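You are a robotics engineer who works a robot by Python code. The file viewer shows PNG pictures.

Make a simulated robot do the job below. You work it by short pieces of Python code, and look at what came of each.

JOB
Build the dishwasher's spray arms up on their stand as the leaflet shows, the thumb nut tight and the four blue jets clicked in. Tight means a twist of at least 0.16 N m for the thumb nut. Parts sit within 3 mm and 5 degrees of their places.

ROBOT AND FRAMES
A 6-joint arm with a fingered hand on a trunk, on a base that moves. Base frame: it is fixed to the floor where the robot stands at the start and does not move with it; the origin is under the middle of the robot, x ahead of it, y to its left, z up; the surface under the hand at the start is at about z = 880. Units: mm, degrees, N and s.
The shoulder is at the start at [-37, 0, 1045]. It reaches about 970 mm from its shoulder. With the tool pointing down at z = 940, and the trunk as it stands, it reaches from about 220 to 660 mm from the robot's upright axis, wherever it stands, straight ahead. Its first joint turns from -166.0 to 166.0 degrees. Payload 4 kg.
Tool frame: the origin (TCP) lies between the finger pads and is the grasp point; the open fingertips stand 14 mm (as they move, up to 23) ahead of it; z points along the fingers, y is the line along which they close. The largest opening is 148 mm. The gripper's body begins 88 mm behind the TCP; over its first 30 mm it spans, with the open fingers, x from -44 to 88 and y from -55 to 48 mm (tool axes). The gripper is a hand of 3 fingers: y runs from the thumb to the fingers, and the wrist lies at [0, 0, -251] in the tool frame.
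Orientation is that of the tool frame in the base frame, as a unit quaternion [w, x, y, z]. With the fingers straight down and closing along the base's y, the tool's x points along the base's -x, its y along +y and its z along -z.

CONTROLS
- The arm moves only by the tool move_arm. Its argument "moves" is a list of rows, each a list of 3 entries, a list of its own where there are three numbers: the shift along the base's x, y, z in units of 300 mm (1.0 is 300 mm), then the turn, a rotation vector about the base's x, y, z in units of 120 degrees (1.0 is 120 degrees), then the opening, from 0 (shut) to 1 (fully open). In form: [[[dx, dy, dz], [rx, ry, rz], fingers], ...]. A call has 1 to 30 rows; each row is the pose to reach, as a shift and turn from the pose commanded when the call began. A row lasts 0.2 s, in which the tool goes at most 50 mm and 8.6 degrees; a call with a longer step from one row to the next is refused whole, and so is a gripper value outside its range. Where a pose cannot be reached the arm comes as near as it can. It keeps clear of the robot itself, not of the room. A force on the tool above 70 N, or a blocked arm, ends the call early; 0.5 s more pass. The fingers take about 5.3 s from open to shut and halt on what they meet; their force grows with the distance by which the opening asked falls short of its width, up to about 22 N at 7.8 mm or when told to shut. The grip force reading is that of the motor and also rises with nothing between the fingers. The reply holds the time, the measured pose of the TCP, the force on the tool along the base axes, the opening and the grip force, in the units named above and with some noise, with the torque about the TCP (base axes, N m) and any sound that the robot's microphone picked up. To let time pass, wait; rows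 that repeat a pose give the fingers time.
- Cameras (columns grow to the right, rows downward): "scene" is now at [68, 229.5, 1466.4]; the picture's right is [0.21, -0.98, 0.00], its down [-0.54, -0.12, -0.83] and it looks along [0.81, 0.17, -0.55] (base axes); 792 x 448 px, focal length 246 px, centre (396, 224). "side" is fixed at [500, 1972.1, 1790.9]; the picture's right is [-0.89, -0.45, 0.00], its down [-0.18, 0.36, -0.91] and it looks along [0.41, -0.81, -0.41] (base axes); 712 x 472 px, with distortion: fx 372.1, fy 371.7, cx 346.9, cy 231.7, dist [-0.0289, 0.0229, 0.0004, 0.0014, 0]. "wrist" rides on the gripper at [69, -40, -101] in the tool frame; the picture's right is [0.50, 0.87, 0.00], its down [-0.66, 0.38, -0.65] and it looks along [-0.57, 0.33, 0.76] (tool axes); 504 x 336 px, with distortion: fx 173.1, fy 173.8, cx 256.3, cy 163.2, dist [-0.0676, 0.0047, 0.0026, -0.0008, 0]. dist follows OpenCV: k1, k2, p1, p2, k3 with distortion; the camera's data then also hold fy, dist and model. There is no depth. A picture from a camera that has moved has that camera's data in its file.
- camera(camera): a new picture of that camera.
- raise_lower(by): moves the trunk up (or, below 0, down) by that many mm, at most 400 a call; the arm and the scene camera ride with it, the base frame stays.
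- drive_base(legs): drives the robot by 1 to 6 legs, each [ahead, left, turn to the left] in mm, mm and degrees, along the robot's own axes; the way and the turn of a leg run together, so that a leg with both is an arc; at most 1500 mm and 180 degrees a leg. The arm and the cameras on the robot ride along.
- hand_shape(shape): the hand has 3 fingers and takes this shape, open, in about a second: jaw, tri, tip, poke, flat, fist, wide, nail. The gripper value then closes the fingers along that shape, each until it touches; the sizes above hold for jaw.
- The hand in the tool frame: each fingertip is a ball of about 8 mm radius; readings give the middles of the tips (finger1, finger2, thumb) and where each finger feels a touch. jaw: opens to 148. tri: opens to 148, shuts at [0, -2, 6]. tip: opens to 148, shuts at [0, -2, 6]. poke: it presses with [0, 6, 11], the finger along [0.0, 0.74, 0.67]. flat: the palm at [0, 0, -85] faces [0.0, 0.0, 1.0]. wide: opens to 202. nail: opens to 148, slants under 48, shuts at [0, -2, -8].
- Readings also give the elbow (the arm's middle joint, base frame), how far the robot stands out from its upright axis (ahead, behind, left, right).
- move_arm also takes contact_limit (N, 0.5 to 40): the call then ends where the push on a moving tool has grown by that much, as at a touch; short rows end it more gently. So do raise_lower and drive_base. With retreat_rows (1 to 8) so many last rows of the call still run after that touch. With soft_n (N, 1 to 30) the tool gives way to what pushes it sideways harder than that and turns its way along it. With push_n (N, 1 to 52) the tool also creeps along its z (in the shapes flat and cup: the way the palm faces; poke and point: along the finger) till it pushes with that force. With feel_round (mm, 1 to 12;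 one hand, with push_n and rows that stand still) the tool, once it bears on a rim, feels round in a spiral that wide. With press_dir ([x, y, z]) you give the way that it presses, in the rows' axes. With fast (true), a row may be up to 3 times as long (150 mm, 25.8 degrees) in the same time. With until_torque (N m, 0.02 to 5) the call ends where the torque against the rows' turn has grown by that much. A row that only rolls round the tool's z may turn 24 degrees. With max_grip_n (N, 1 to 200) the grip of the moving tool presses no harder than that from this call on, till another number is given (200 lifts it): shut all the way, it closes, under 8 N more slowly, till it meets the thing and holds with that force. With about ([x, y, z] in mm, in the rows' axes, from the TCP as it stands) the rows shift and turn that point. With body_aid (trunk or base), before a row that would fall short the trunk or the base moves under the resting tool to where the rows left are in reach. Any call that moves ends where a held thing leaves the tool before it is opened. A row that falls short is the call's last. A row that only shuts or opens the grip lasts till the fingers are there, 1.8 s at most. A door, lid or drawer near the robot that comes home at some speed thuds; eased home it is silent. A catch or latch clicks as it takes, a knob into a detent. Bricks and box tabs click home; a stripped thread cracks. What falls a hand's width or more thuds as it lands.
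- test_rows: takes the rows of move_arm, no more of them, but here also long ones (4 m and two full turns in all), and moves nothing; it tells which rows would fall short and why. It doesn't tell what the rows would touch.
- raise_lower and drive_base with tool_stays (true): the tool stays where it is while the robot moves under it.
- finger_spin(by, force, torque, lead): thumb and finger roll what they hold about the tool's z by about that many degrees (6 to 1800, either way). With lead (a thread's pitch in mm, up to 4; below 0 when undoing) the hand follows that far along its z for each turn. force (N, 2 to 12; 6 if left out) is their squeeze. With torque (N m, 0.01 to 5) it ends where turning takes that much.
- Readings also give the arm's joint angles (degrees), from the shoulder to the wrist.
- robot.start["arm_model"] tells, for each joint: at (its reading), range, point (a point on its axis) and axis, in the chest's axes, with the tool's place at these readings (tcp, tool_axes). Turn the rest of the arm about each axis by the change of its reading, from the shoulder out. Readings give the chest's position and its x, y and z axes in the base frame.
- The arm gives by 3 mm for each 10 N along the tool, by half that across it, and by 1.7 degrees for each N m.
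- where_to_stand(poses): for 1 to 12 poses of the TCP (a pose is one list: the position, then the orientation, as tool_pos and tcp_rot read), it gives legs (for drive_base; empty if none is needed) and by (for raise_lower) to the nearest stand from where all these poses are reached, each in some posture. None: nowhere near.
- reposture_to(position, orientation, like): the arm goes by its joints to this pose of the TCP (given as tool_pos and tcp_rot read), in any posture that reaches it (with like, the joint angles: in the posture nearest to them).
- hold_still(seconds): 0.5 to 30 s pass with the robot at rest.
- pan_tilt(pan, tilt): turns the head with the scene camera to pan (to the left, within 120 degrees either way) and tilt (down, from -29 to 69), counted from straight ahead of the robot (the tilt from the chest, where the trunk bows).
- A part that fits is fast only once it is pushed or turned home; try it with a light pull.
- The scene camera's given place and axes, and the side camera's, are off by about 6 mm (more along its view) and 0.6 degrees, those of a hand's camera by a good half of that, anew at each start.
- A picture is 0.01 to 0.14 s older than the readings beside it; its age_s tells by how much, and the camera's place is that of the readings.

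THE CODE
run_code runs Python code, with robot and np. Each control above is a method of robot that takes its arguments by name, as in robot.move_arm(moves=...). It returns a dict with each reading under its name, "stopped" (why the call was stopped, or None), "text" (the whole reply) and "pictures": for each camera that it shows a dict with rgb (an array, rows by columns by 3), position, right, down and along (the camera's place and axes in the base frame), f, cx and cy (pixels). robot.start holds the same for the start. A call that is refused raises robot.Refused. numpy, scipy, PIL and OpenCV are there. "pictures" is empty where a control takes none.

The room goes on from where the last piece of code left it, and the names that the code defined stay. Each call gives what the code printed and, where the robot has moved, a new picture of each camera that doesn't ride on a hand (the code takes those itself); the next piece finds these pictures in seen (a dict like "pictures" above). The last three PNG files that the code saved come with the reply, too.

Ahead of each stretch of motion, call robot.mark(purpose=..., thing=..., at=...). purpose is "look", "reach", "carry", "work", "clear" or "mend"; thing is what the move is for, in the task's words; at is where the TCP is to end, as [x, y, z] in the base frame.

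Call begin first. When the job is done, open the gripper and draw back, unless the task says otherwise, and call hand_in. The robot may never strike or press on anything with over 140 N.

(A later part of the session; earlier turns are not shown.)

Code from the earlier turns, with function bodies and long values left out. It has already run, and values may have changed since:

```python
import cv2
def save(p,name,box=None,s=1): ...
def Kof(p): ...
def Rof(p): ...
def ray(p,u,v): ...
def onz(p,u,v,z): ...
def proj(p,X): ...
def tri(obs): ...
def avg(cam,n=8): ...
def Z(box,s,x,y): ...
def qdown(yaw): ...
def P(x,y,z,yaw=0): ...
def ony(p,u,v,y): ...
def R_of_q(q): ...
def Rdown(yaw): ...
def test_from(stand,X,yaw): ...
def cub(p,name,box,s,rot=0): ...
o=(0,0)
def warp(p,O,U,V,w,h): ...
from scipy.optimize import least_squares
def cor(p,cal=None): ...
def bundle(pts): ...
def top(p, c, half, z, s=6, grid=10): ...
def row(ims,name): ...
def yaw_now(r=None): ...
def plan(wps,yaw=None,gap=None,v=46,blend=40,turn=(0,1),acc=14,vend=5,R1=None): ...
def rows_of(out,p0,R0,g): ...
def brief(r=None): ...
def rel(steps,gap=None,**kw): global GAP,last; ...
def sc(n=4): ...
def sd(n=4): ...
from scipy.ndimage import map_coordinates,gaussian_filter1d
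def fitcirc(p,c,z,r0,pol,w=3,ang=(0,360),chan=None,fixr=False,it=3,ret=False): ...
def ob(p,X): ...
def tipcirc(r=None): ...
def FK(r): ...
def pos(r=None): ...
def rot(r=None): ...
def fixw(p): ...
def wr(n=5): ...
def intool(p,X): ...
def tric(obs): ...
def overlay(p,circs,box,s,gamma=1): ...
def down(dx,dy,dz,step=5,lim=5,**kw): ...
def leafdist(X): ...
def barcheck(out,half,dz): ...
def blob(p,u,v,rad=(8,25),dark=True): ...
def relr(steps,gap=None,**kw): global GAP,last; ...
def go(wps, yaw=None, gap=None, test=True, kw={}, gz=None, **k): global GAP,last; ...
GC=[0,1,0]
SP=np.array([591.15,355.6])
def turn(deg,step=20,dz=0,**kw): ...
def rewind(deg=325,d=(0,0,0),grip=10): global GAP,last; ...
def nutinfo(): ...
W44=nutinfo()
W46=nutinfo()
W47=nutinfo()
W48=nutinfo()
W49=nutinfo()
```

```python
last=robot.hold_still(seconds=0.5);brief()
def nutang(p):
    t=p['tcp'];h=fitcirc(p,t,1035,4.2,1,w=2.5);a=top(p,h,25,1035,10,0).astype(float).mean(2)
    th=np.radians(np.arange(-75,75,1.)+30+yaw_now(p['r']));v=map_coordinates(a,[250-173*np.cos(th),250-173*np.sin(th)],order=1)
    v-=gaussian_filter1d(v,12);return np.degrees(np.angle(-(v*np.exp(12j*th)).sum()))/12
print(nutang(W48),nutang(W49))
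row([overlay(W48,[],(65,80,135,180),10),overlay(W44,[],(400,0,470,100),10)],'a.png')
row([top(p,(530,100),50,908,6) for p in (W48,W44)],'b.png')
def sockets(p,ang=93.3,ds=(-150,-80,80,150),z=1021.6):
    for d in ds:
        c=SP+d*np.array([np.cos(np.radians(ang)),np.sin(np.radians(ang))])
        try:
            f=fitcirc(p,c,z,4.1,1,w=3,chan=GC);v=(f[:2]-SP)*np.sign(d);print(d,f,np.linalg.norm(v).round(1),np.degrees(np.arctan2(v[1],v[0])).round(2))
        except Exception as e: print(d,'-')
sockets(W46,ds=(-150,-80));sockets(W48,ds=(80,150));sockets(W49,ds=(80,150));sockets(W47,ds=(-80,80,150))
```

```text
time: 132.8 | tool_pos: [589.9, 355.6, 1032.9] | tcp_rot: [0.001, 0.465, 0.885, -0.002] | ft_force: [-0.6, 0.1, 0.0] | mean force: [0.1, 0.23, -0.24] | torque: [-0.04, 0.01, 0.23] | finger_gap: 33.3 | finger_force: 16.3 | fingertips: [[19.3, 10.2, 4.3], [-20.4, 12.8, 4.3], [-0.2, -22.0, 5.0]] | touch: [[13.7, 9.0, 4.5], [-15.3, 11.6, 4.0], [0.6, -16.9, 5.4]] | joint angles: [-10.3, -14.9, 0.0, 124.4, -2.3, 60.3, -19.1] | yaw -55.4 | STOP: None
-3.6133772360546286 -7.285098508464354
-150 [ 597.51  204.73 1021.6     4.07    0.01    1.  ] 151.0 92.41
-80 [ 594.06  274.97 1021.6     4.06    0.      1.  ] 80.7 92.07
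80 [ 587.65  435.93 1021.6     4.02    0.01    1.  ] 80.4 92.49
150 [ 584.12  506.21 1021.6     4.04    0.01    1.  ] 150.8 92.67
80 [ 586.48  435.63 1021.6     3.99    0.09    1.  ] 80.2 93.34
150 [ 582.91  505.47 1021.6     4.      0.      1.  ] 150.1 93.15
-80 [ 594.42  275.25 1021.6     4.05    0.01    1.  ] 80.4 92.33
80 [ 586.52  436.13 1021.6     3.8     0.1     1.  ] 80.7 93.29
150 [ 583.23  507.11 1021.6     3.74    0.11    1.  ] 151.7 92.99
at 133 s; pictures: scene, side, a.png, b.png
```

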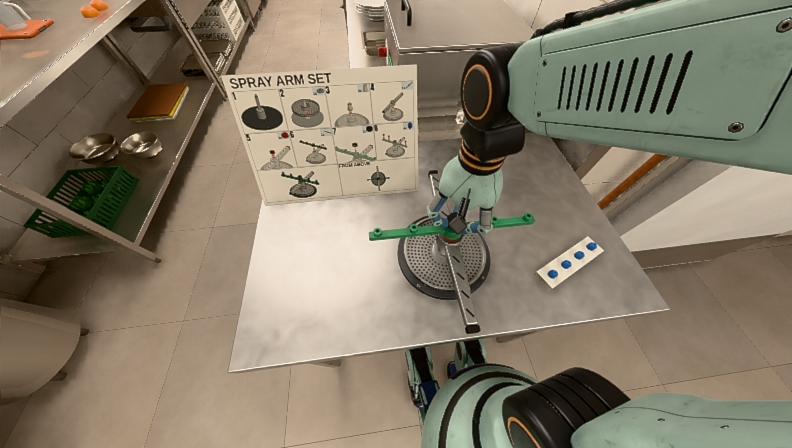

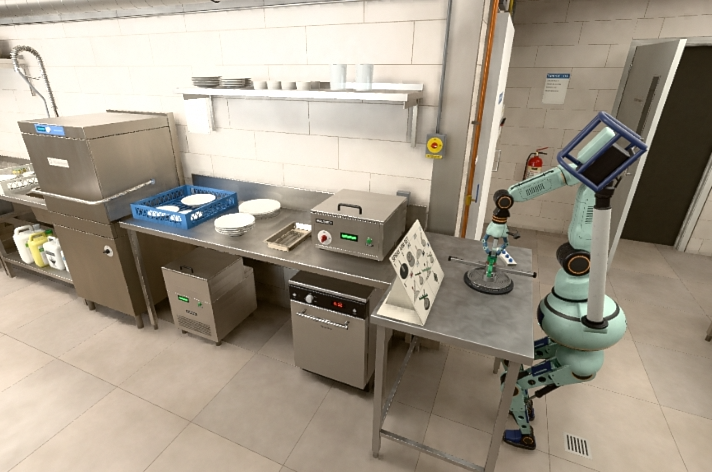

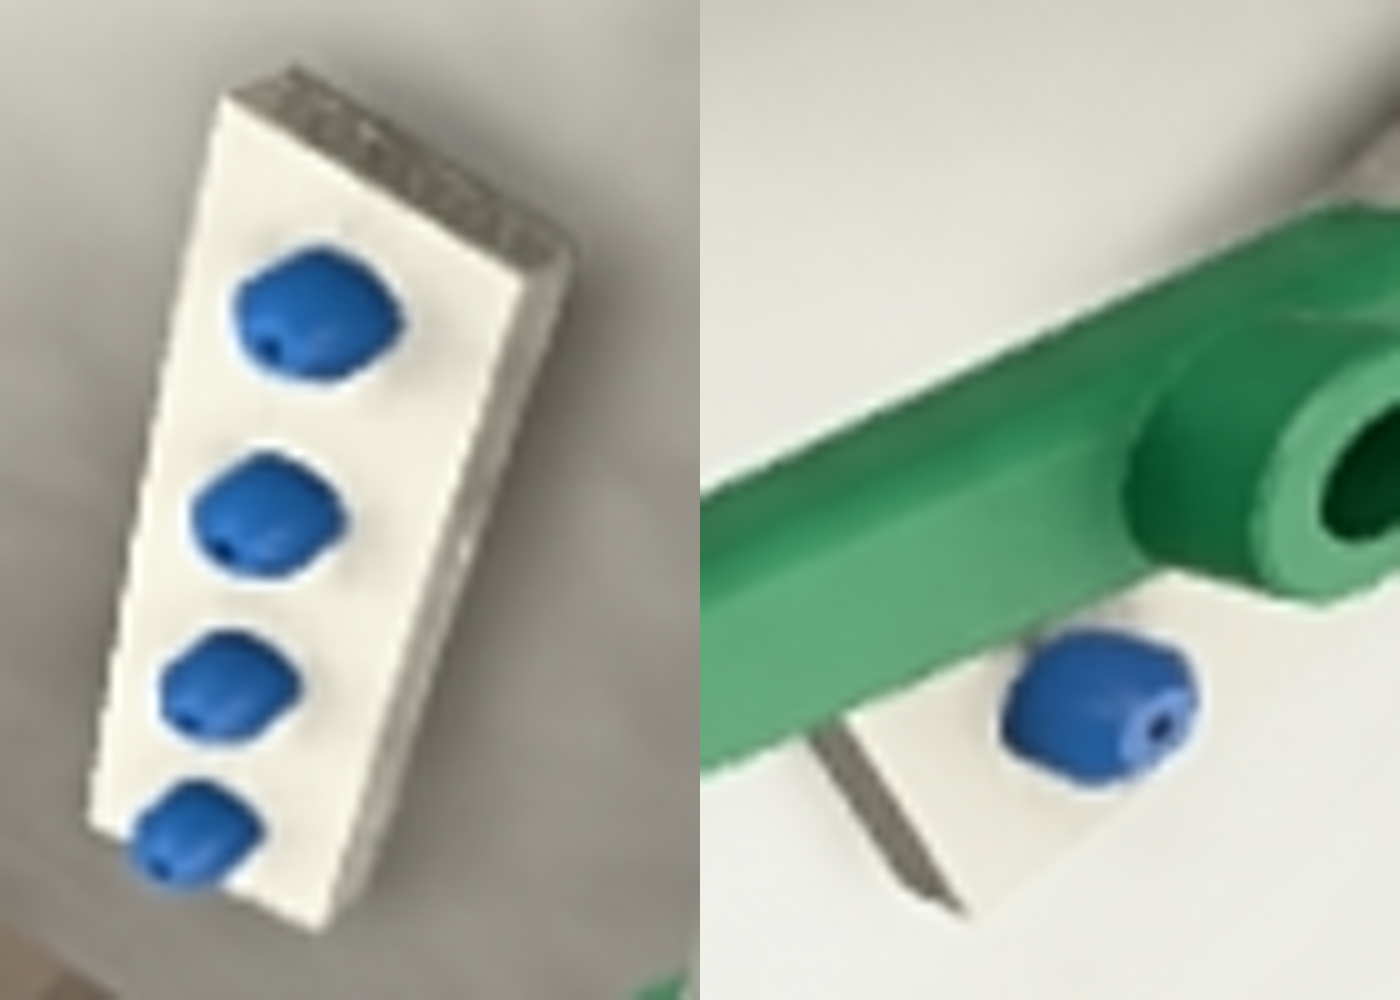

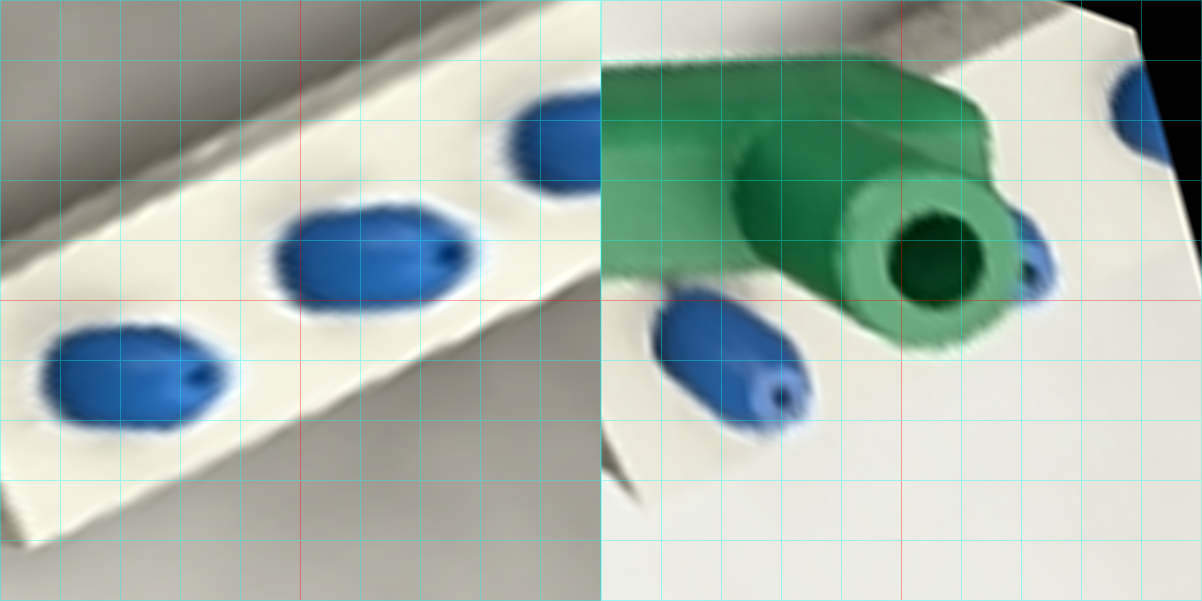

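```python
b48=(65,80)
J1,e=tric([(W48,*Z(b48,10,272,352)),(W44,*Z((400,0),10,461,730))]);print(J1,e)
JT=[onz(cor(W48),*Z(b48,10,*q),J1[2]) for q in [(272,352),(223,549),(187,721),(160,869)]];print(JT)
print('holder corner',tric([(W48,*Z(b48,10,224,95)),(W44,*Z((400,0),10,270,918))]),tric([(W48,*Z(b48,10,294,64)),(W44,*Z((400,0),10,203,887))]))
robot.mark(purpose='clear',thing='thumb nut',at=[590,355,1065])
rel([[0,0,0]],gap=44)
W50=wr()
robot.mark(purpose='reach',thing='first blue jet',at=[round(J1[0]),round(J1[1]),908])
go([[590,355.5,1085],[520,145,1075],[*J1[:2],1010],[*J1[:2],940]],yaw=-55,gap=30,blend=[25,55,22],gz=1062)
W51=wr();save(W51,'a.png',None,3);print(W51['tcp'])
row([overlay(W51,[(*J1,1.5),(*J1[:2],J1[2]-6,8),(*J1[:2],J1[2]-17,8)],(235,105,285,155),14)],'b.png')
```

```text
[517.8  125.57 915.26] [array([ 0.3, -0.1]), array([0.3, 0.1])]
[array([517.69, 125.02, 915.26]), array([536.77,  85.22, 915.26]), array([556.81,  44.81, 915.26]), array([577.25,   4.31, 915.26])]
holder corner (array([487.47, 134.01, 896.47]), [array([ 0.4, -0.1]), array([0.4, 0.1])]) (array([487.78, 134.7 , 883.2 ]), [array([ 0.3, -0.1]), array([0.3, 0.1])])
time: 134.1 | tool_pos: [590.1, 355.4, 1033.0] | tcp_rot: [0.001, 0.468, 0.884, -0.001] | ft_force: [0.1, 0.5, 0.3] | mean force: [-0.16, 0.04, 0.03] | torque: [-0.03, 0.01, 0.01] | finger_gap: 43.6 | finger_force: 0.2 | fingertips: [[25.5, 14.9, 6.1], [-25.0, 14.6, 5.9], [1.0, -30.4, 5.2]] | joint angles: [-10.3, -14.9, 0.0, 124.3, -2.3, 60.3, -18.7] | joints allow a turn about the tool's z of: [190.0, -150.0] | yaw -55.8 | STOP: None
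Traceback (most recent call last):
  File "code51", line 10, in <module>
    go([[590,355.5,1085],[520,145,1075],[*J1[:2],1010],[*J1[:2],940]],yaw=-55,gap=30,blend=[25,55,22],gz=1062)
    ~~^^^^^^^^^^^^^^^^^^^^^^^^^^^^^^^^^^^^^^^^^^^^^^^^^^^^^^^^^^^^^^^^^^^^^^^^^^^^^^^^^^^^^^^^^^^^^^^^^^^^^^^^
  File "code32", line 15, in go
    if not t.startswith('every'): raise Exception(t)
                                  ^^^^^^^^^^^^^^^^^^
Exception: would fall short: row 7, 8, 9, 10, 11, 12 (row 7: the arm would meet the robot's body; short by 7.0 mm and 0.0 degrees; another posture of the arm reaches the last pose; with body_aid the robot looks for a place from which the rows are in reach)
fingertips at the last pose, as now bent (base frame): [[515.0, 155.0, 934.0], [545.0, 114.0, 933.0], [493.0, 108.0, 934.0]]
at 134 s; pictures: scene, side
```

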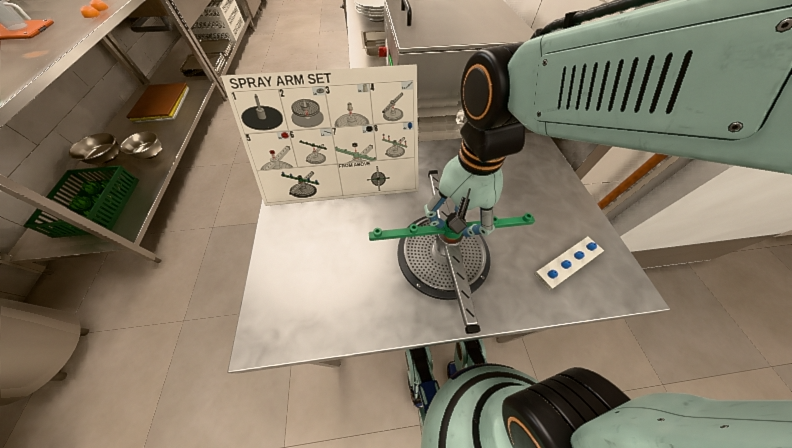

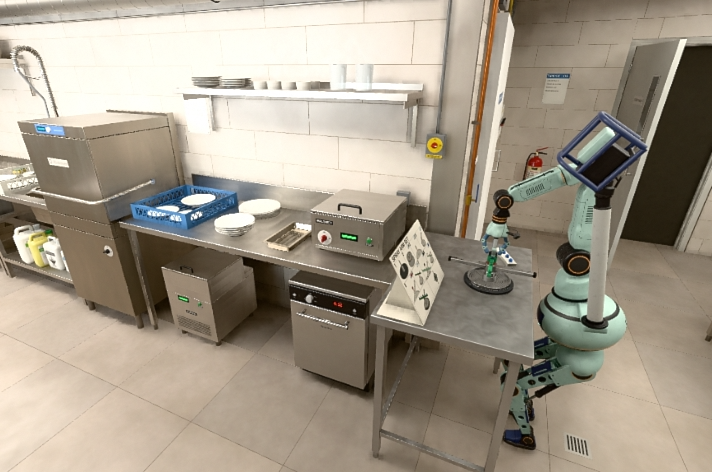

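```python
def tst(wps,yaw=-55,**k):
    out=plan(wps,yaw,**k)
    return robot.test_rows(moves=rows_of(out[::-1][::int(np.ceil(len(out)/30))][::-1],pos(),rot(),30/148))['text'].split('\n')[0][:170]
for X in [(590,270,1075),(570,220,1075),(590,205,1075),(550,180,1070),(570,150,1070),(550,130,1060),(530,125,1040),(518,125,1000),(518,125,960),(518,125,940),(518,125,908)]:
    for yaw in (-55,0,-120):
        print(X,yaw,tst([[600,340,1075],[620,130,1070],[600,100,X[2]],X],yaw))
```

```text
(590, 270, 1075) -55 every row is in reach
(590, 270, 1075) 0 every row is in reach
(590, 270, 1075) -120 every row is in reach
(570, 220, 1075) -55 every row is in reach
(570, 220, 1075) 0 every row is in reach
(570, 220, 1075) -120 every row is in reach
(590, 205, 1075) -55 every row is in reach
(590, 205, 1075) 0 every row is in reach
(590, 205, 1075) -120 every row is in reach
(550, 180, 1070) -55 every row is in reach
(550, 180, 1070) 0 every row is in reach
(550, 180, 1070) -120 every row is in reach
(570, 150, 1070) -55 every row is in reach
(570, 150, 1070) 0 every row is in reach
(570, 150, 1070) -120 every row is in reach
(550, 130, 1060) -55 every row is in reach
(550, 130, 1060) 0 every row is in reach
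(550, 130, 1060) -120 every row is in reach
(530, 125, 1040) -55 would fall short: row 10, 11 (row 10: the arm would meet the robot's body; short by 11.0 mm and 0.0 degrees; the last pose is in reach with the trunk moved by 50.0 mm; wi
(530, 125, 1040) 0 would fall short: row 10, 11 (row 10: the arm would meet the robot's body; short by 11.0 mm and 2.0 degrees; the last pose is in reach with the trunk moved by 50.0 mm; wi
(530, 125, 1040) -120 would fall short: row 11, 12 (row 11: the arm would meet the robot's body; short by 11.0 mm and 2.0 degrees; the last pose is in reach with the trunk moved by 50.0 mm; wi
(518, 125, 1000) -55 would fall short: row 11, 12 (row 11: the arm would meet the robot's body; short by 3.0 mm and 0.0 degrees; the last pose is in reach with the trunk moved by 50.0 mm; wit
(518, 125, 1000) 0 would fall short: row 11, 12 (row 11: the arm would meet the robot's body; short by 3.0 mm and 0.0 degrees; the last pose is in reach with the trunk moved by 50.0 mm; wit
(518, 125, 1000) -120 would fall short: row 11, 12 (row 11: the arm would meet the robot's body; short by 3.0 mm and 1.0 degrees; the last pose is in reach with the trunk moved by 50.0 mm; wit
(518, 125, 960) -55 every row is in reach
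(518, 125, 960) 0 every row is in reach
(518, 125, 960) -120 every row is in reach
(518, 125, 940) -55 every row is in reach
(518, 125, 940) 0 every row is in reach
(518, 125, 940) -120 every row is in reach
(518, 125, 908) -55 every row is in reach
(518, 125, 908) 0 every row is in reach
(518, 125, 908) -120 every row is in reach
at 134 s; pictures: scene, side
```

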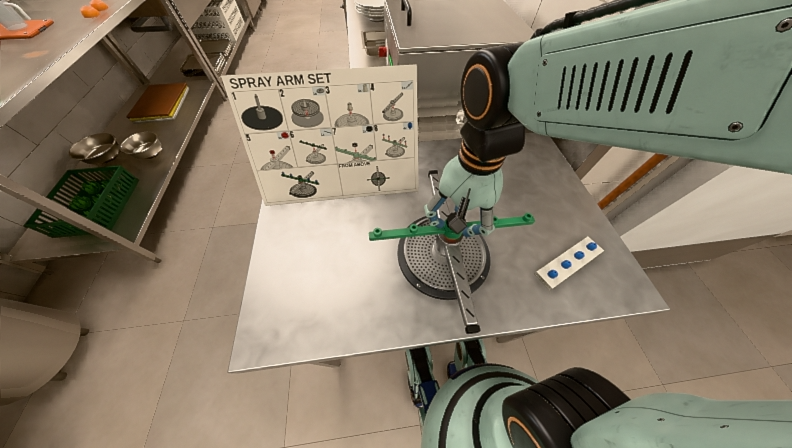

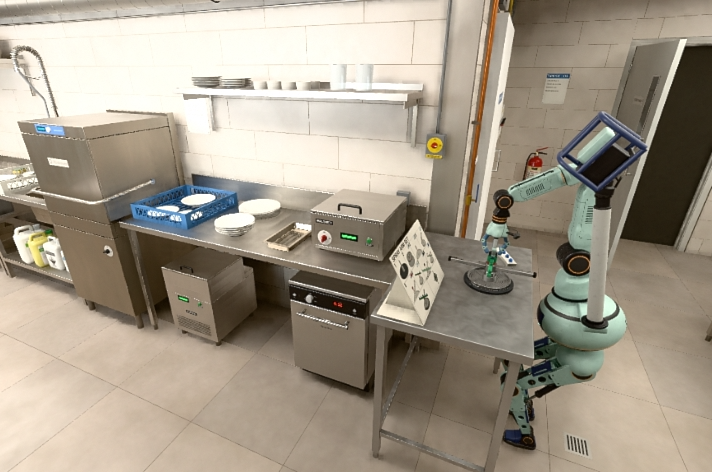

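```python
J1=np.array([517.5,125.3,915.0])
go([[590,355.5,1085],[565,112,1070],[519,123,962],[*J1[:2],938]],yaw=-55,gap=30,blend=[25,50,12],gz=1062)
W51=wr();save(W51,'a.png',None,3);print(W51['tcp'])
row([overlay(W51,[(*J1,1.5),(*J1[:2],J1[2]-6,8),(*J1[:2],J1[2]-17,8)],(235,105,285,155),14),overlay(W51,[],(235,105,285,155),14)],'b.png')
```

```text
time: 137.1 | tool_pos: [517.2, 125.4, 937.1] | tcp_rot: [0.0, 0.464, 0.886, 0.002] | ft_force: [0.0, 1.0, 0.7] | torque: [0.02, 0.01, -0.02] | finger_gap: 30.3 | finger_force: 0.0 | fingertips: [[19.8, 10.9, 5.8], [-20.0, 11.1, 6.5], [-0.1, -22.8, 5.9]] | joint angles: [40.8, -8.9, 0.0, 139.1, 10.3, 42.2, -78.4] | joints allow a turn about the tool's z of: [250.0, -90.0] | yaw -55.4 | STOP: None
[517.25 125.43 937.48]
at 137 s; pictures: scene, side, a.png, b.png
```

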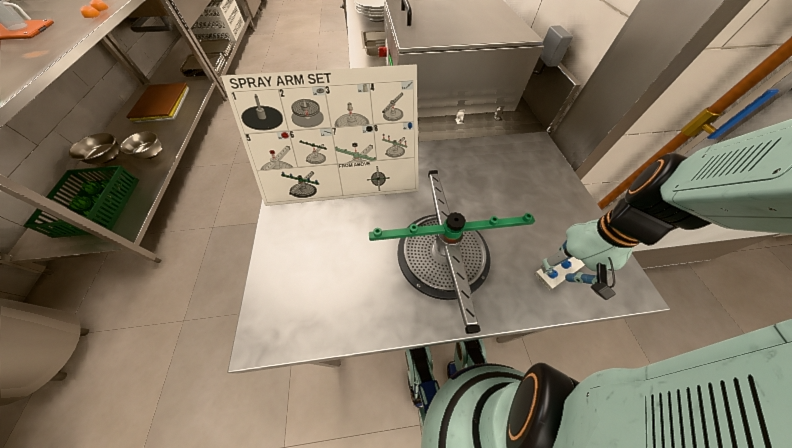

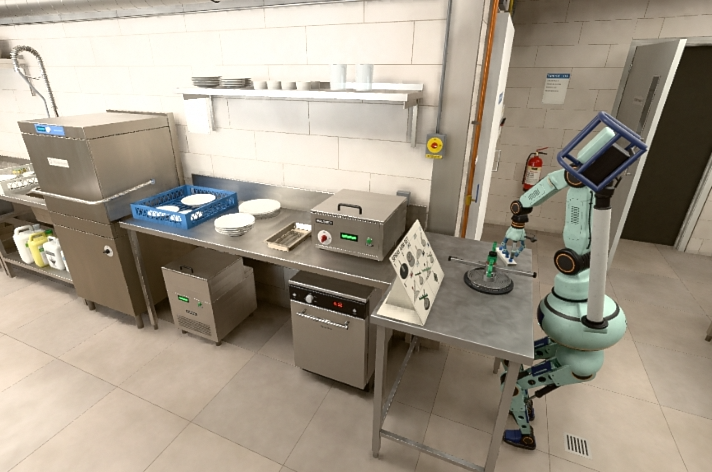

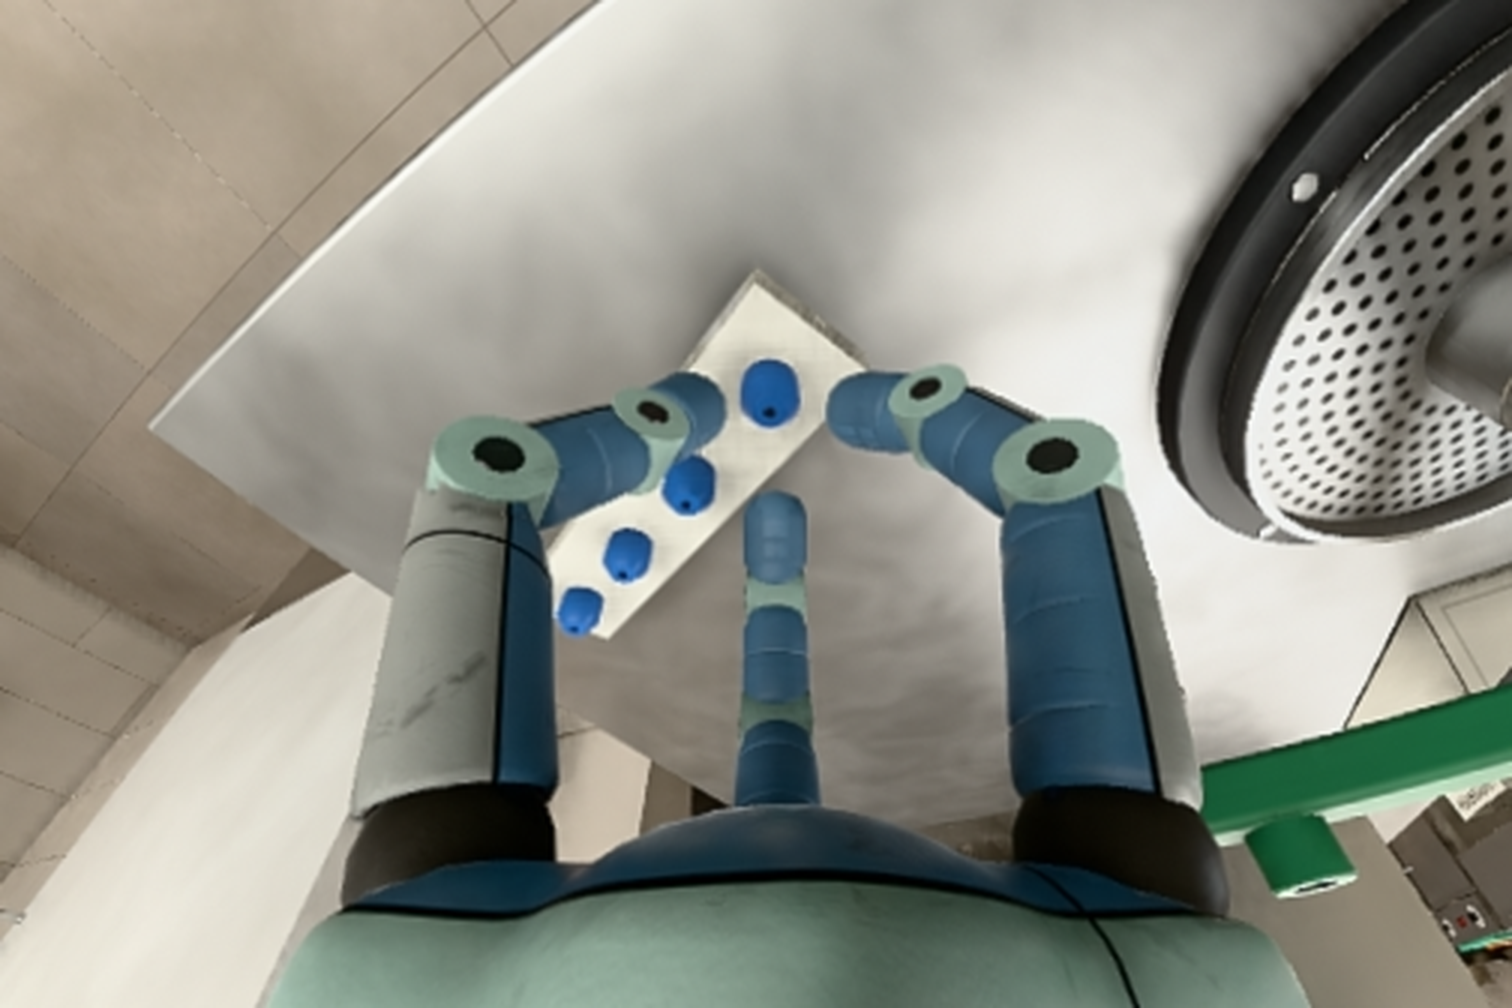

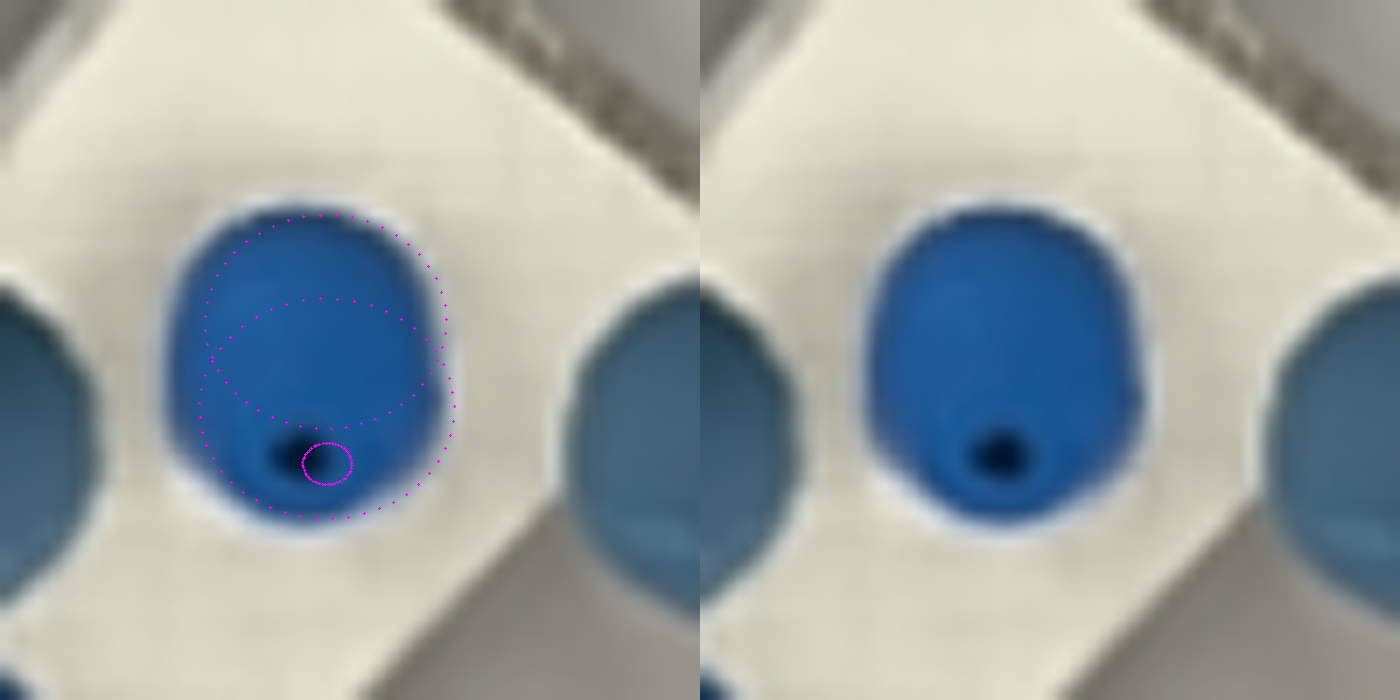

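```python
def bluecontour(p,X,rad=20):
    u,v=proj(cor(p),X)[0];u0,v0=int(u)-rad,int(v)-rad
    a=np.asarray(p['rgb'],np.float32)[v0:v0+2*rad,u0:u0+2*rad];a=cv2.resize(a,None,fx=8,fy=8,interpolation=cv2.INTER_CUBIC)
    g=a@np.array([.3,.59,.11],np.float32);m=(g<150).astype(np.uint8)
    n,l=cv2.connectedComponents(m);m=(l==l[int((v-v0+.5)*8),int((u-u0+.5)*8)]).astype(np.uint8)
    c=cv2.findContours(m,cv2.RETR_EXTERNAL,cv2.CHAIN_APPROX_NONE)[0][0][:,0]
    return (c+.5)/8-.5+[u0,v0]
tt=np.linspace(0,2*np.pi,48,endpoint=False);DD=np.c_[np.cos(tt),np.sin(tt)]
def circ(x,y,z,r): return np.c_[x+r*DD[:,0],y+r*DD[:,1],np.full(48,z)]
obsj=[(cor(p),i,(bluecontour(p,JT[i]-[0,0,9])@DD.T).max(0)) for p,ii in ((W48,(0,1,2)),(W51,(0,2)),(W44,(0,))) for i in ii]
def f(x):
    R,z0,z1,r,z2=x[:5];C=x[5:11].reshape(3,2);o_=[x[11:]*1.5]
    for k,(q,i,s) in enumerate(obsj):
        X=np.vstack([circ(*C[i],z0,R),circ(*C[i],z1,R),circ(*C[i],z2,r)]);sh=x[11:13] if k<3 else (x[13:15] if k==5 else 0)
        o_.append(((proj(q,X)+sh)@DD.T).max(0)-s)
    return np.concatenate(o_)
s=least_squares(f,np.r_[8.7,896,908,4.5,915,np.array(JT)[:3,:2].ravel(),0,0,0,0],loss='soft_l1',f_scale=.3);print(s.x,np.abs(s.fun).mean())
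print([onz(cor(W51),*Z(o,3,*q),s.x[4]) for q in [(769,412),(690,504),(624,574),(574,628)]])
print(tric([(W48,*Z(b48,10,224,95)),(W44,*Z((400,0),10,270,918)),(W51,*Z(o,3,756,283))]))
```

```text
[  9.13 895.73 905.67   6.16 910.27 518.24 123.29 538.74  82.19 559.25  41.18  -1.23  -0.27  -0.02  -0.06] 1.7431839718260076
[array([518.91, 122.83, 910.27]), array([540.31,  82.79, 910.27]), array([560.73,  40.42, 910.27]), array([581.18,  -1.51, 910.27])]
(array([487.48, 133.91, 896.41]), [array([ 0.4, -0.1]), array([0.5, 0.1]), array([ 0.1, -0.1])])
at 137 s; pictures: none, as the robot has not moved
```

```python
def bluecontour(p,X,rad=20):
    u,v=proj(cor(p),X)[0];u0,v0=int(u)-rad,int(v)-rad
    a=np.asarray(p['rgb'],np.float32)[v0:v0+2*rad,u0:u0+2*rad];a=cv2.resize(a,None,fx=8,fy=8,interpolation=cv2.INTER_CUBIC)
    g=a@np.array([.3,.59,.11],np.float32);m=((a[...,2]-a[...,1])>38).astype(np.uint8)
    n,l=cv2.connectedComponents(m);m=(l==l[int((v-v0+.5)*8),int((u-u0+.5)*8)]).astype(np.uint8)
    m=cv2.dilate(m,cv2.getStructuringElement(cv2.MORPH_ELLIPSE,(25,25)))&(g<150)
    c=max(cv2.findContours(m.astype(np.uint8),cv2.RETR_EXTERNAL,cv2.CHAIN_APPROX_NONE)[0],key=len)[:,0]
    return (c+.5)/8-.5+[u0,v0]
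obsj=[(cor(p),i,(bluecontour(p,JT[i]-[0,0,9])@DD.T).max(0)) for p,ii in ((W48,(0,1,2)),(W51,(0,2))) for i in ii]
s=least_squares(f,np.r_[8.7,896,908,4.5,915,np.array(JT)[:3,:2].ravel(),0,0,0,0],loss='soft_l1',f_scale=.3);print(s.x,np.abs(s.fun[4:]).reshape(-1,48).mean(1))
print([onz(cor(W51),*Z(o,3,*q),s.x[4]) for q in [(769,412),(690,504),(624,574),(574,628)]])
R_,z0,z1,r_,z2=s.x[:5];C=s.x[5:11].reshape(3,2)
cs=[c for i in range(3) for c in [(*C[i],z0,R_),(*C[i],z1,R_),(*C[i],z2,r_)]]
row([overlay(W51,cs,(180,115,275,215),9),overlay(W48,cs,(65,80,135,180),9)],'a.png')
```

```text
[  8.86 897.95 907.95   4.95 913.19 517.07 123.94 537.27  83.4  557.45  42.94  -0.    -0.01   0.     0.  ] [0.09 0.09 0.12 0.18 0.1 ]
[array([517.25, 123.63, 913.19]), array([538.18,  84.49, 913.19]), array([558.13,  43.06, 913.19]), array([578.12,   2.07, 913.19])]
at 137 s; pictures: a.png
```

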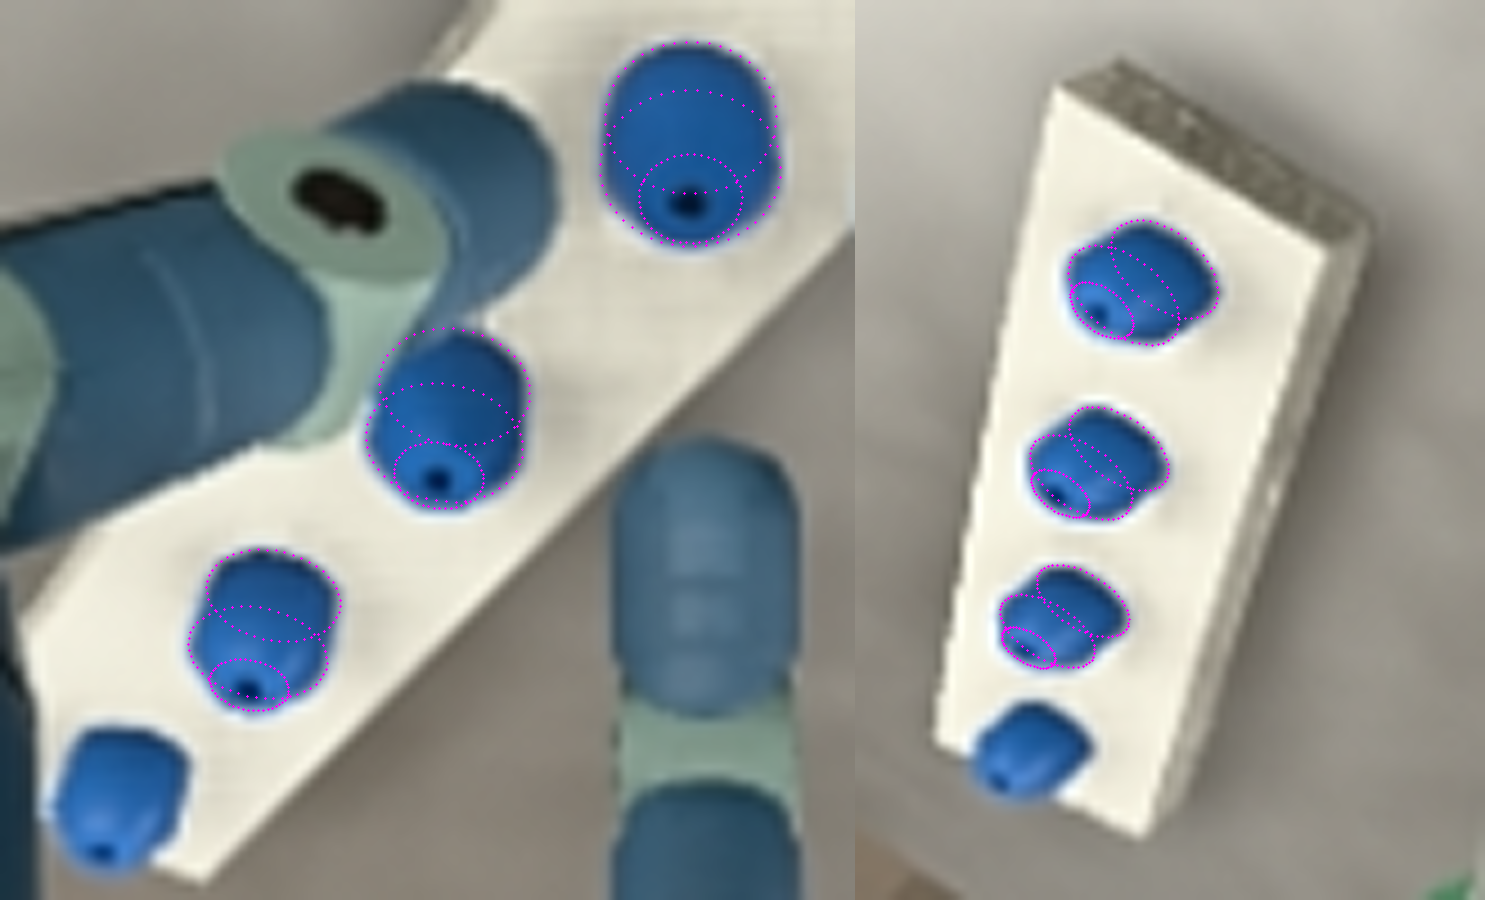

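```python
JM=dict(R=8.86,z0=-15.3,z1=-5.3,r=4.95)
JP=[np.array([517.1,123.8]),np.array([537.4,83.6]),np.array([557.6,43.2]),np.array([577.8,2.8])]
d=JP[0]-W51['tcp'][:2];dz=910.4-W51['tcp'][2]
rel([[*d,dz*k] for k in (.19,.38,.57,.75,.87,.95,1)],gap=27,contact_limit=3)
W52=wr()
rel([[0,0,0]],gap=0,max_grip_n=12)
W53=wr();print(W53['tcp'],tipcirc())
def jetc(c,z): return [(*c[:2],z+JM['z0'],JM['R']),(*c[:2],z+JM['z1'],JM['R']),(*c[:2],z,JM['r']),(*c[:2],z,1.5)]
row([overlay(p,jetc(JP[0],913.3),(232,125,285,180),14) for p in (W52,W53)],'a.png')
```

```text
time: 138.8 | tool_pos: [517.3, 122.8, 910.7] | tcp_rot: [0.0, 0.464, 0.886, 0.002] | ft_force: [-1.3, -0.1, -0.5] | torque: [-0.01, -0.02, -0.01] | finger_gap: 26.1 | finger_force: 0.2 | fingertips: [[18.2, 10.7, 6.4], [-17.5, 9.9, 5.9], [0.3, -21.6, 5.6]] | joint angles: [40.5, -5.2, 0.0, 140.8, 11.5, 36.9, -79.7] | joints allow a turn about the tool's z of: [250.0, -90.0] | yaw -55.3 | STOP: None
time: 140.3 | tool_pos: [517.2, 122.8, 910.8] | tcp_rot: [0.001, 0.464, 0.886, 0.001] | ft_force: [0.4, -0.7, 0.6] | mean force: [0.04, 0.1, 0.1] | torque: [0.01, 0.02, 0.0] | finger_gap: 13.3 | finger_force: 8.7 | fingertips: [[13.0, 8.4, 6.0], [-12.3, 6.9, 5.3], [0.2, -12.9, 5.9]] | touch: [[8.1, 6.3, 6.0], [-8.0, 5.1, 5.1], [-0.1, -6.5, 5.8]] | joint angles: [40.5, -5.2, 0.0, 140.8, 11.5, 36.9, -79.7] | joints allow a turn about the tool's z of: [250.0, -90.0] | yaw -55.3 | STOP: None
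[517.03 123.22 911.45] (array([0.73, 1.28, 5.73]), np.float64(14.188690674674737), array([517.75, 124.63, 905.65]))
at 140 s; pictures: scene, side, a.png
```

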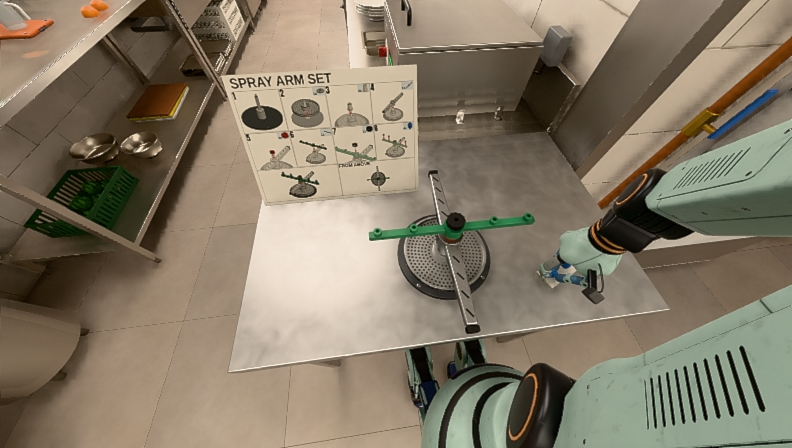

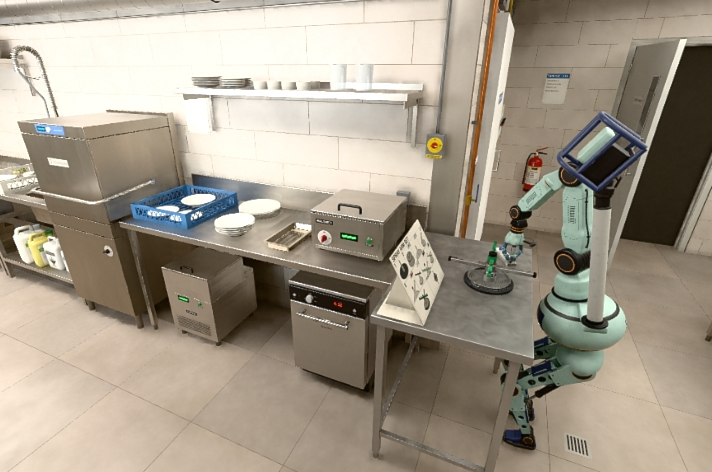

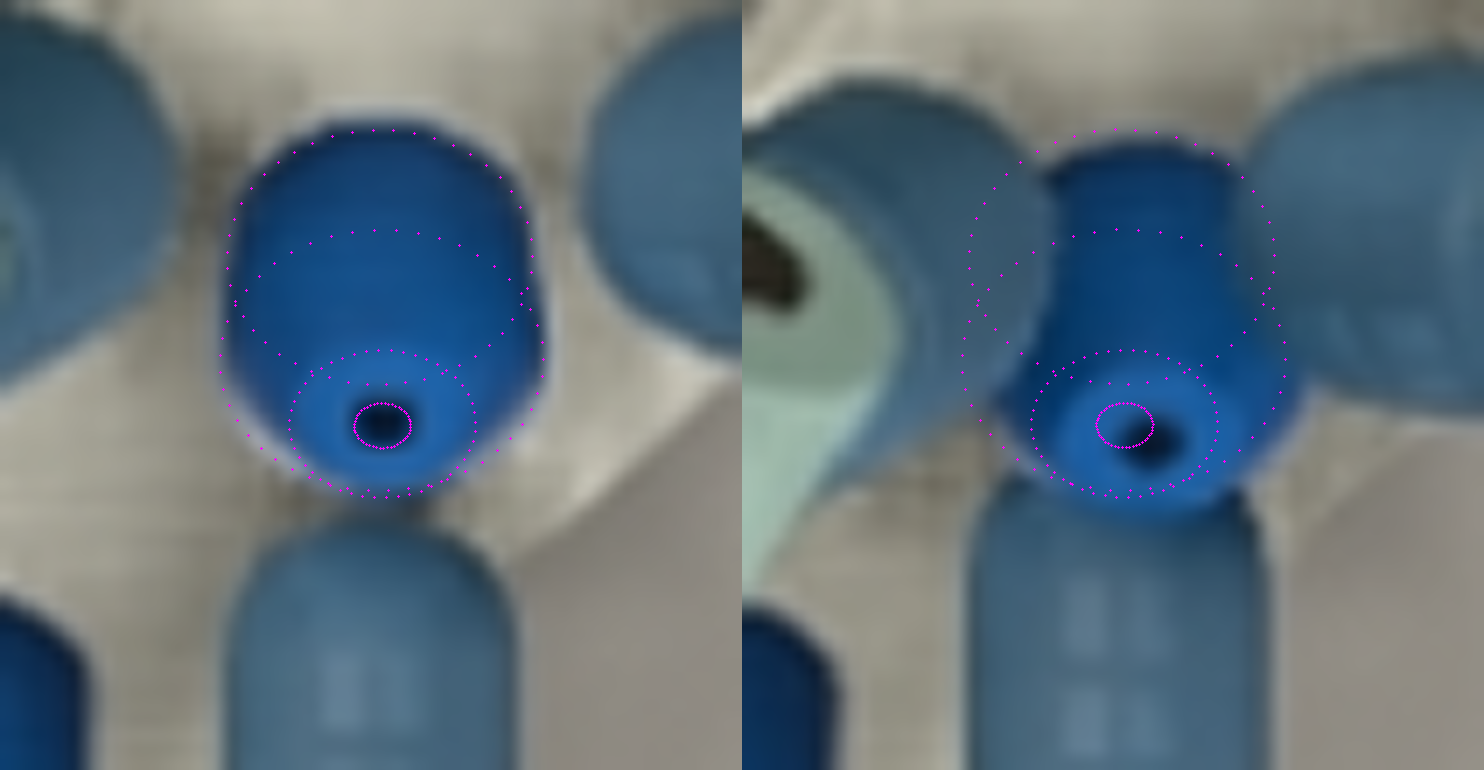

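```python
robot.mark(purpose='carry',thing='first blue jet',at=[583,506,1037])
rel([[0,0,4],[0,0,11],[0,0,20],[0,0,30]])
W54=wr();print(W54['tcp'],tipcirc())
t=W54['tcp'];c=t+rot().apply([0,1.3,-1.9])
row([overlay(W54,jetc(c,c[2]),(225,100,295,180),11),overlay(W54,[],(225,100,295,180),11)],'a.png')
```

```text
time: 141.5 | tool_pos: [516.0, 123.8, 940.8] | tcp_rot: [-0.002, 0.461, 0.888, 0.0] | ft_force: [-0.2, -0.6, -0.5] | torque: [0.01, 0.03, 0.0] | finger_gap: 13.2 | finger_force: 8.2 | fingertips: [[13.0, 8.4, 6.0], [-12.3, 6.9, 5.3], [0.2, -12.9, 5.9]] | touch: [[8.3, 6.0, 5.9], [-7.7, 5.3, 5.8], [0.0, -7.1, 6.8]] | joint angles: [41.0, -9.1, 0.0, 138.5, 9.8, 43.2, -78.6] | joints allow a turn about the tool's z of: [250.0, -90.0] | yaw -54.9 | STOP: None
[516.67 123.65 941.26] (array([0.73, 1.28, 5.73]), np.float64(14.188690674674737), array([517.4 , 124.87, 935.67]))
at 141 s; pictures: scene, side, a.png
```

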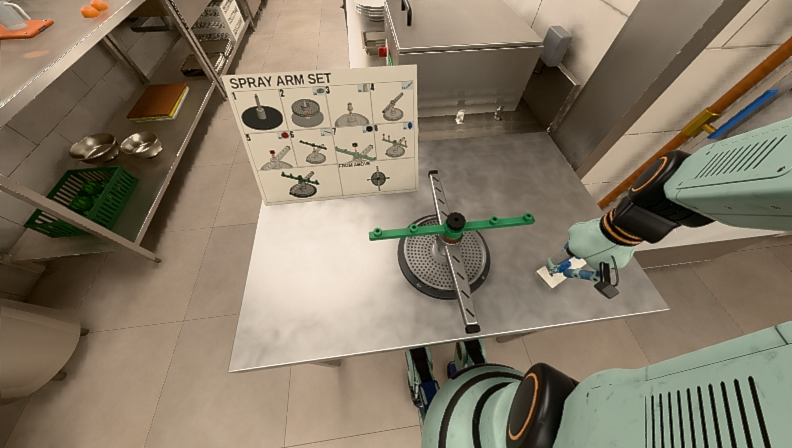

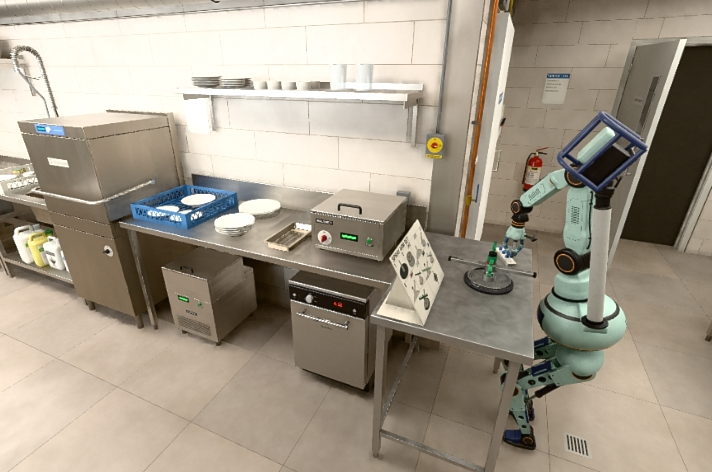

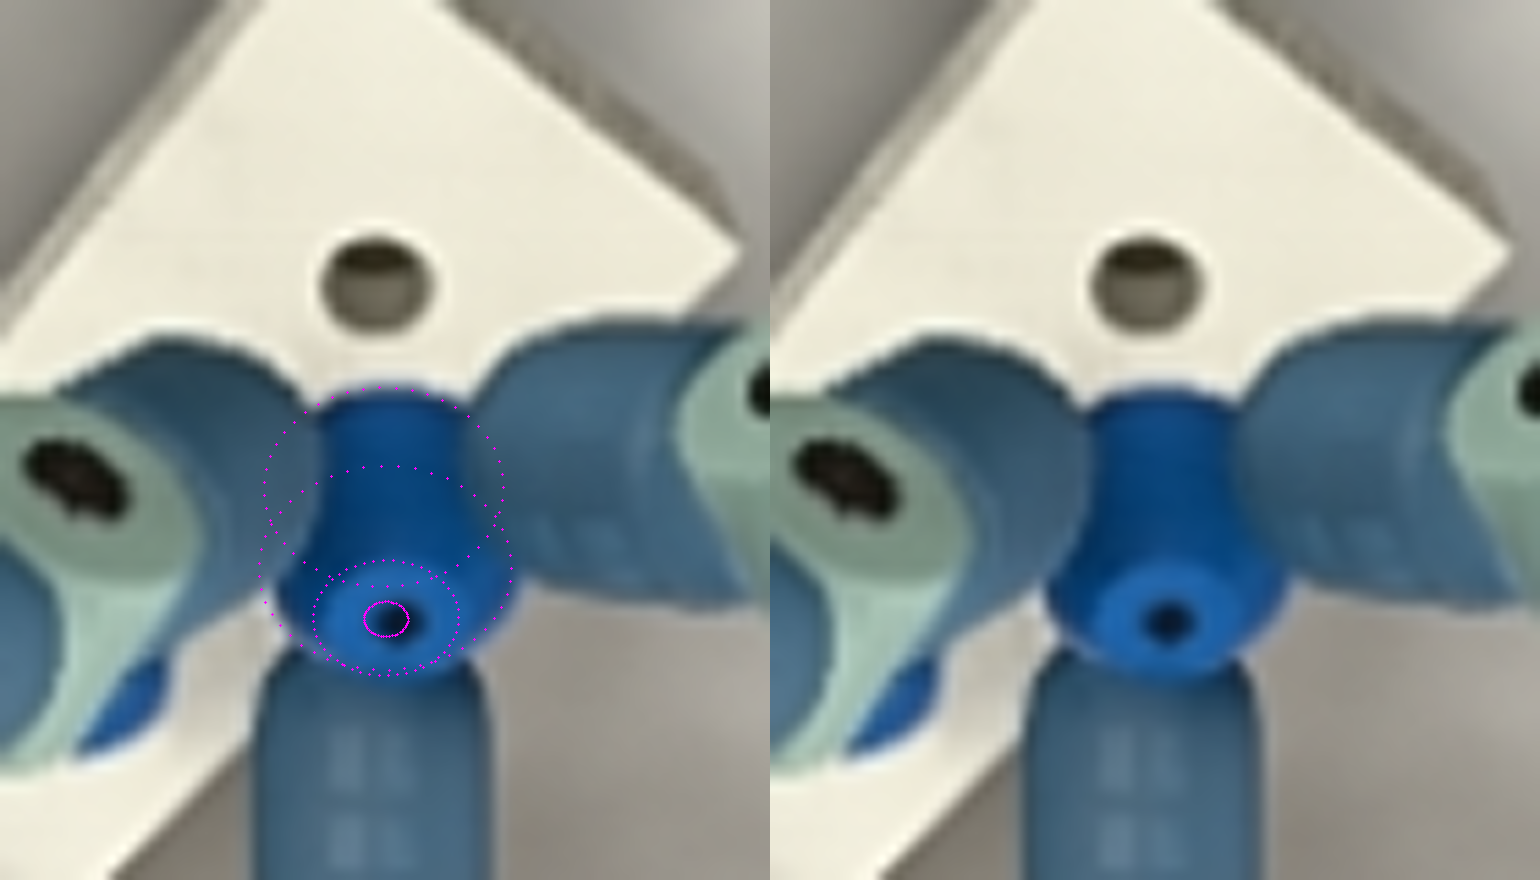

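```python
def jettop(p,dz=1.9):
    c=p['tcp']+rot(p['r']).apply([0,.7,-dz]);u,v=proj(cor(p),c)[0];u0,v0=int(round(u))-5,int(round(v))-5
    a=np.asarray(p['rgb'],np.float32)[v0:v0+11,u0:u0+11].sum(2);a=cv2.resize(a,None,fx=10,fy=10,interpolation=cv2.INTER_CUBIC)
    y,x=np.unravel_index(a.argmin(),a.shape);th=(a.min()+np.percentile(a,70))/2
    n,l,s_,cc=cv2.connectedComponentsWithStats((a<th).astype(np.uint8));x,y=cc[l[y,x]]
    return onz(cor(p),u0+(x+.5)/10-.5,v0+(y+.5)/10-.5,p['tcp'][2]+dz)
for p in (W52,W53,W54): print(intool(p,jettop(p)))
SK=[np.array([583.5,505.8]),np.array([587.0,435.7]),np.array([594.2,275.2]),np.array([597.4,205.1])]
off=(jettop(W54)-W54['tcp'])[:2];c=SK[0]-off
go([[519,123,962],[565,112,1080],[592,355,1085],[*c,1082],[*c,1060]],yaw=-55,blend=[10,50,60,18])
def lookjet(S,dz=1.9,name='a.png'):
    p=wr();j=jettop(p,dz);s_=fitcirc(p,S,1021.6,4.05,1,w=3,chan=GC)
    print('tcp',p['tcp'],'jet',j,intool(p,j),'socket',s_,'tilt',np.degrees((rot()*Rdown(yaw_now()).inv()).as_rotvec()),'shift',s_[:2]-j[:2])
    row([overlay(p,jetc(j,j[2])+[s_[:4],(*s_[:3],8)],(225,100,295,180),11),overlay(p,[],(225,100,295,180),11,.7)],name)
    return p,s_[:2]-j[:2]
W55,sh=lookjet(SK[0])
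```

```text
[ 0.66  0.3  -1.9 ]
[ 0.1   2.24 -1.89]
[ 0.18  2.23 -1.9 ]
time: 144.8 | tool_pos: [581.3, 504.7, 1059.7] | tcp_rot: [-0.002, 0.461, 0.888, -0.001] | ft_force: [-0.4, -0.9, 0.1] | torque: [0.01, -0.04, 0.02] | finger_gap: 13.7 | finger_force: 12.0 | fingertips: [[12.7, 8.0, 4.6], [-11.3, 7.2, 5.5], [-0.2, -12.4, 4.8]] | touch: [[7.7, 6.0, 4.5], [-8.3, 4.7, 5.1], [-0.2, -6.2, 6.4]] | joint angles: [-35.9, -6.5, 0.0, 112.2, -6.5, 66.2, 7.1] | joints allow a turn about the tool's z of: [160.0, -180.0] | yaw -54.8 | STOP: None
tcp [ 582.04  504.59 1059.94] jet [ 584.15  505.9  1061.84] [-0.14  2.48 -1.91] socket [ 583.56  505.41 1021.6     4.05    0.09    1.  ] tilt [-0.05  0.23 -0.  ] shift [-0.59 -0.49]
at 145 s; pictures: scene, side, a.png
```

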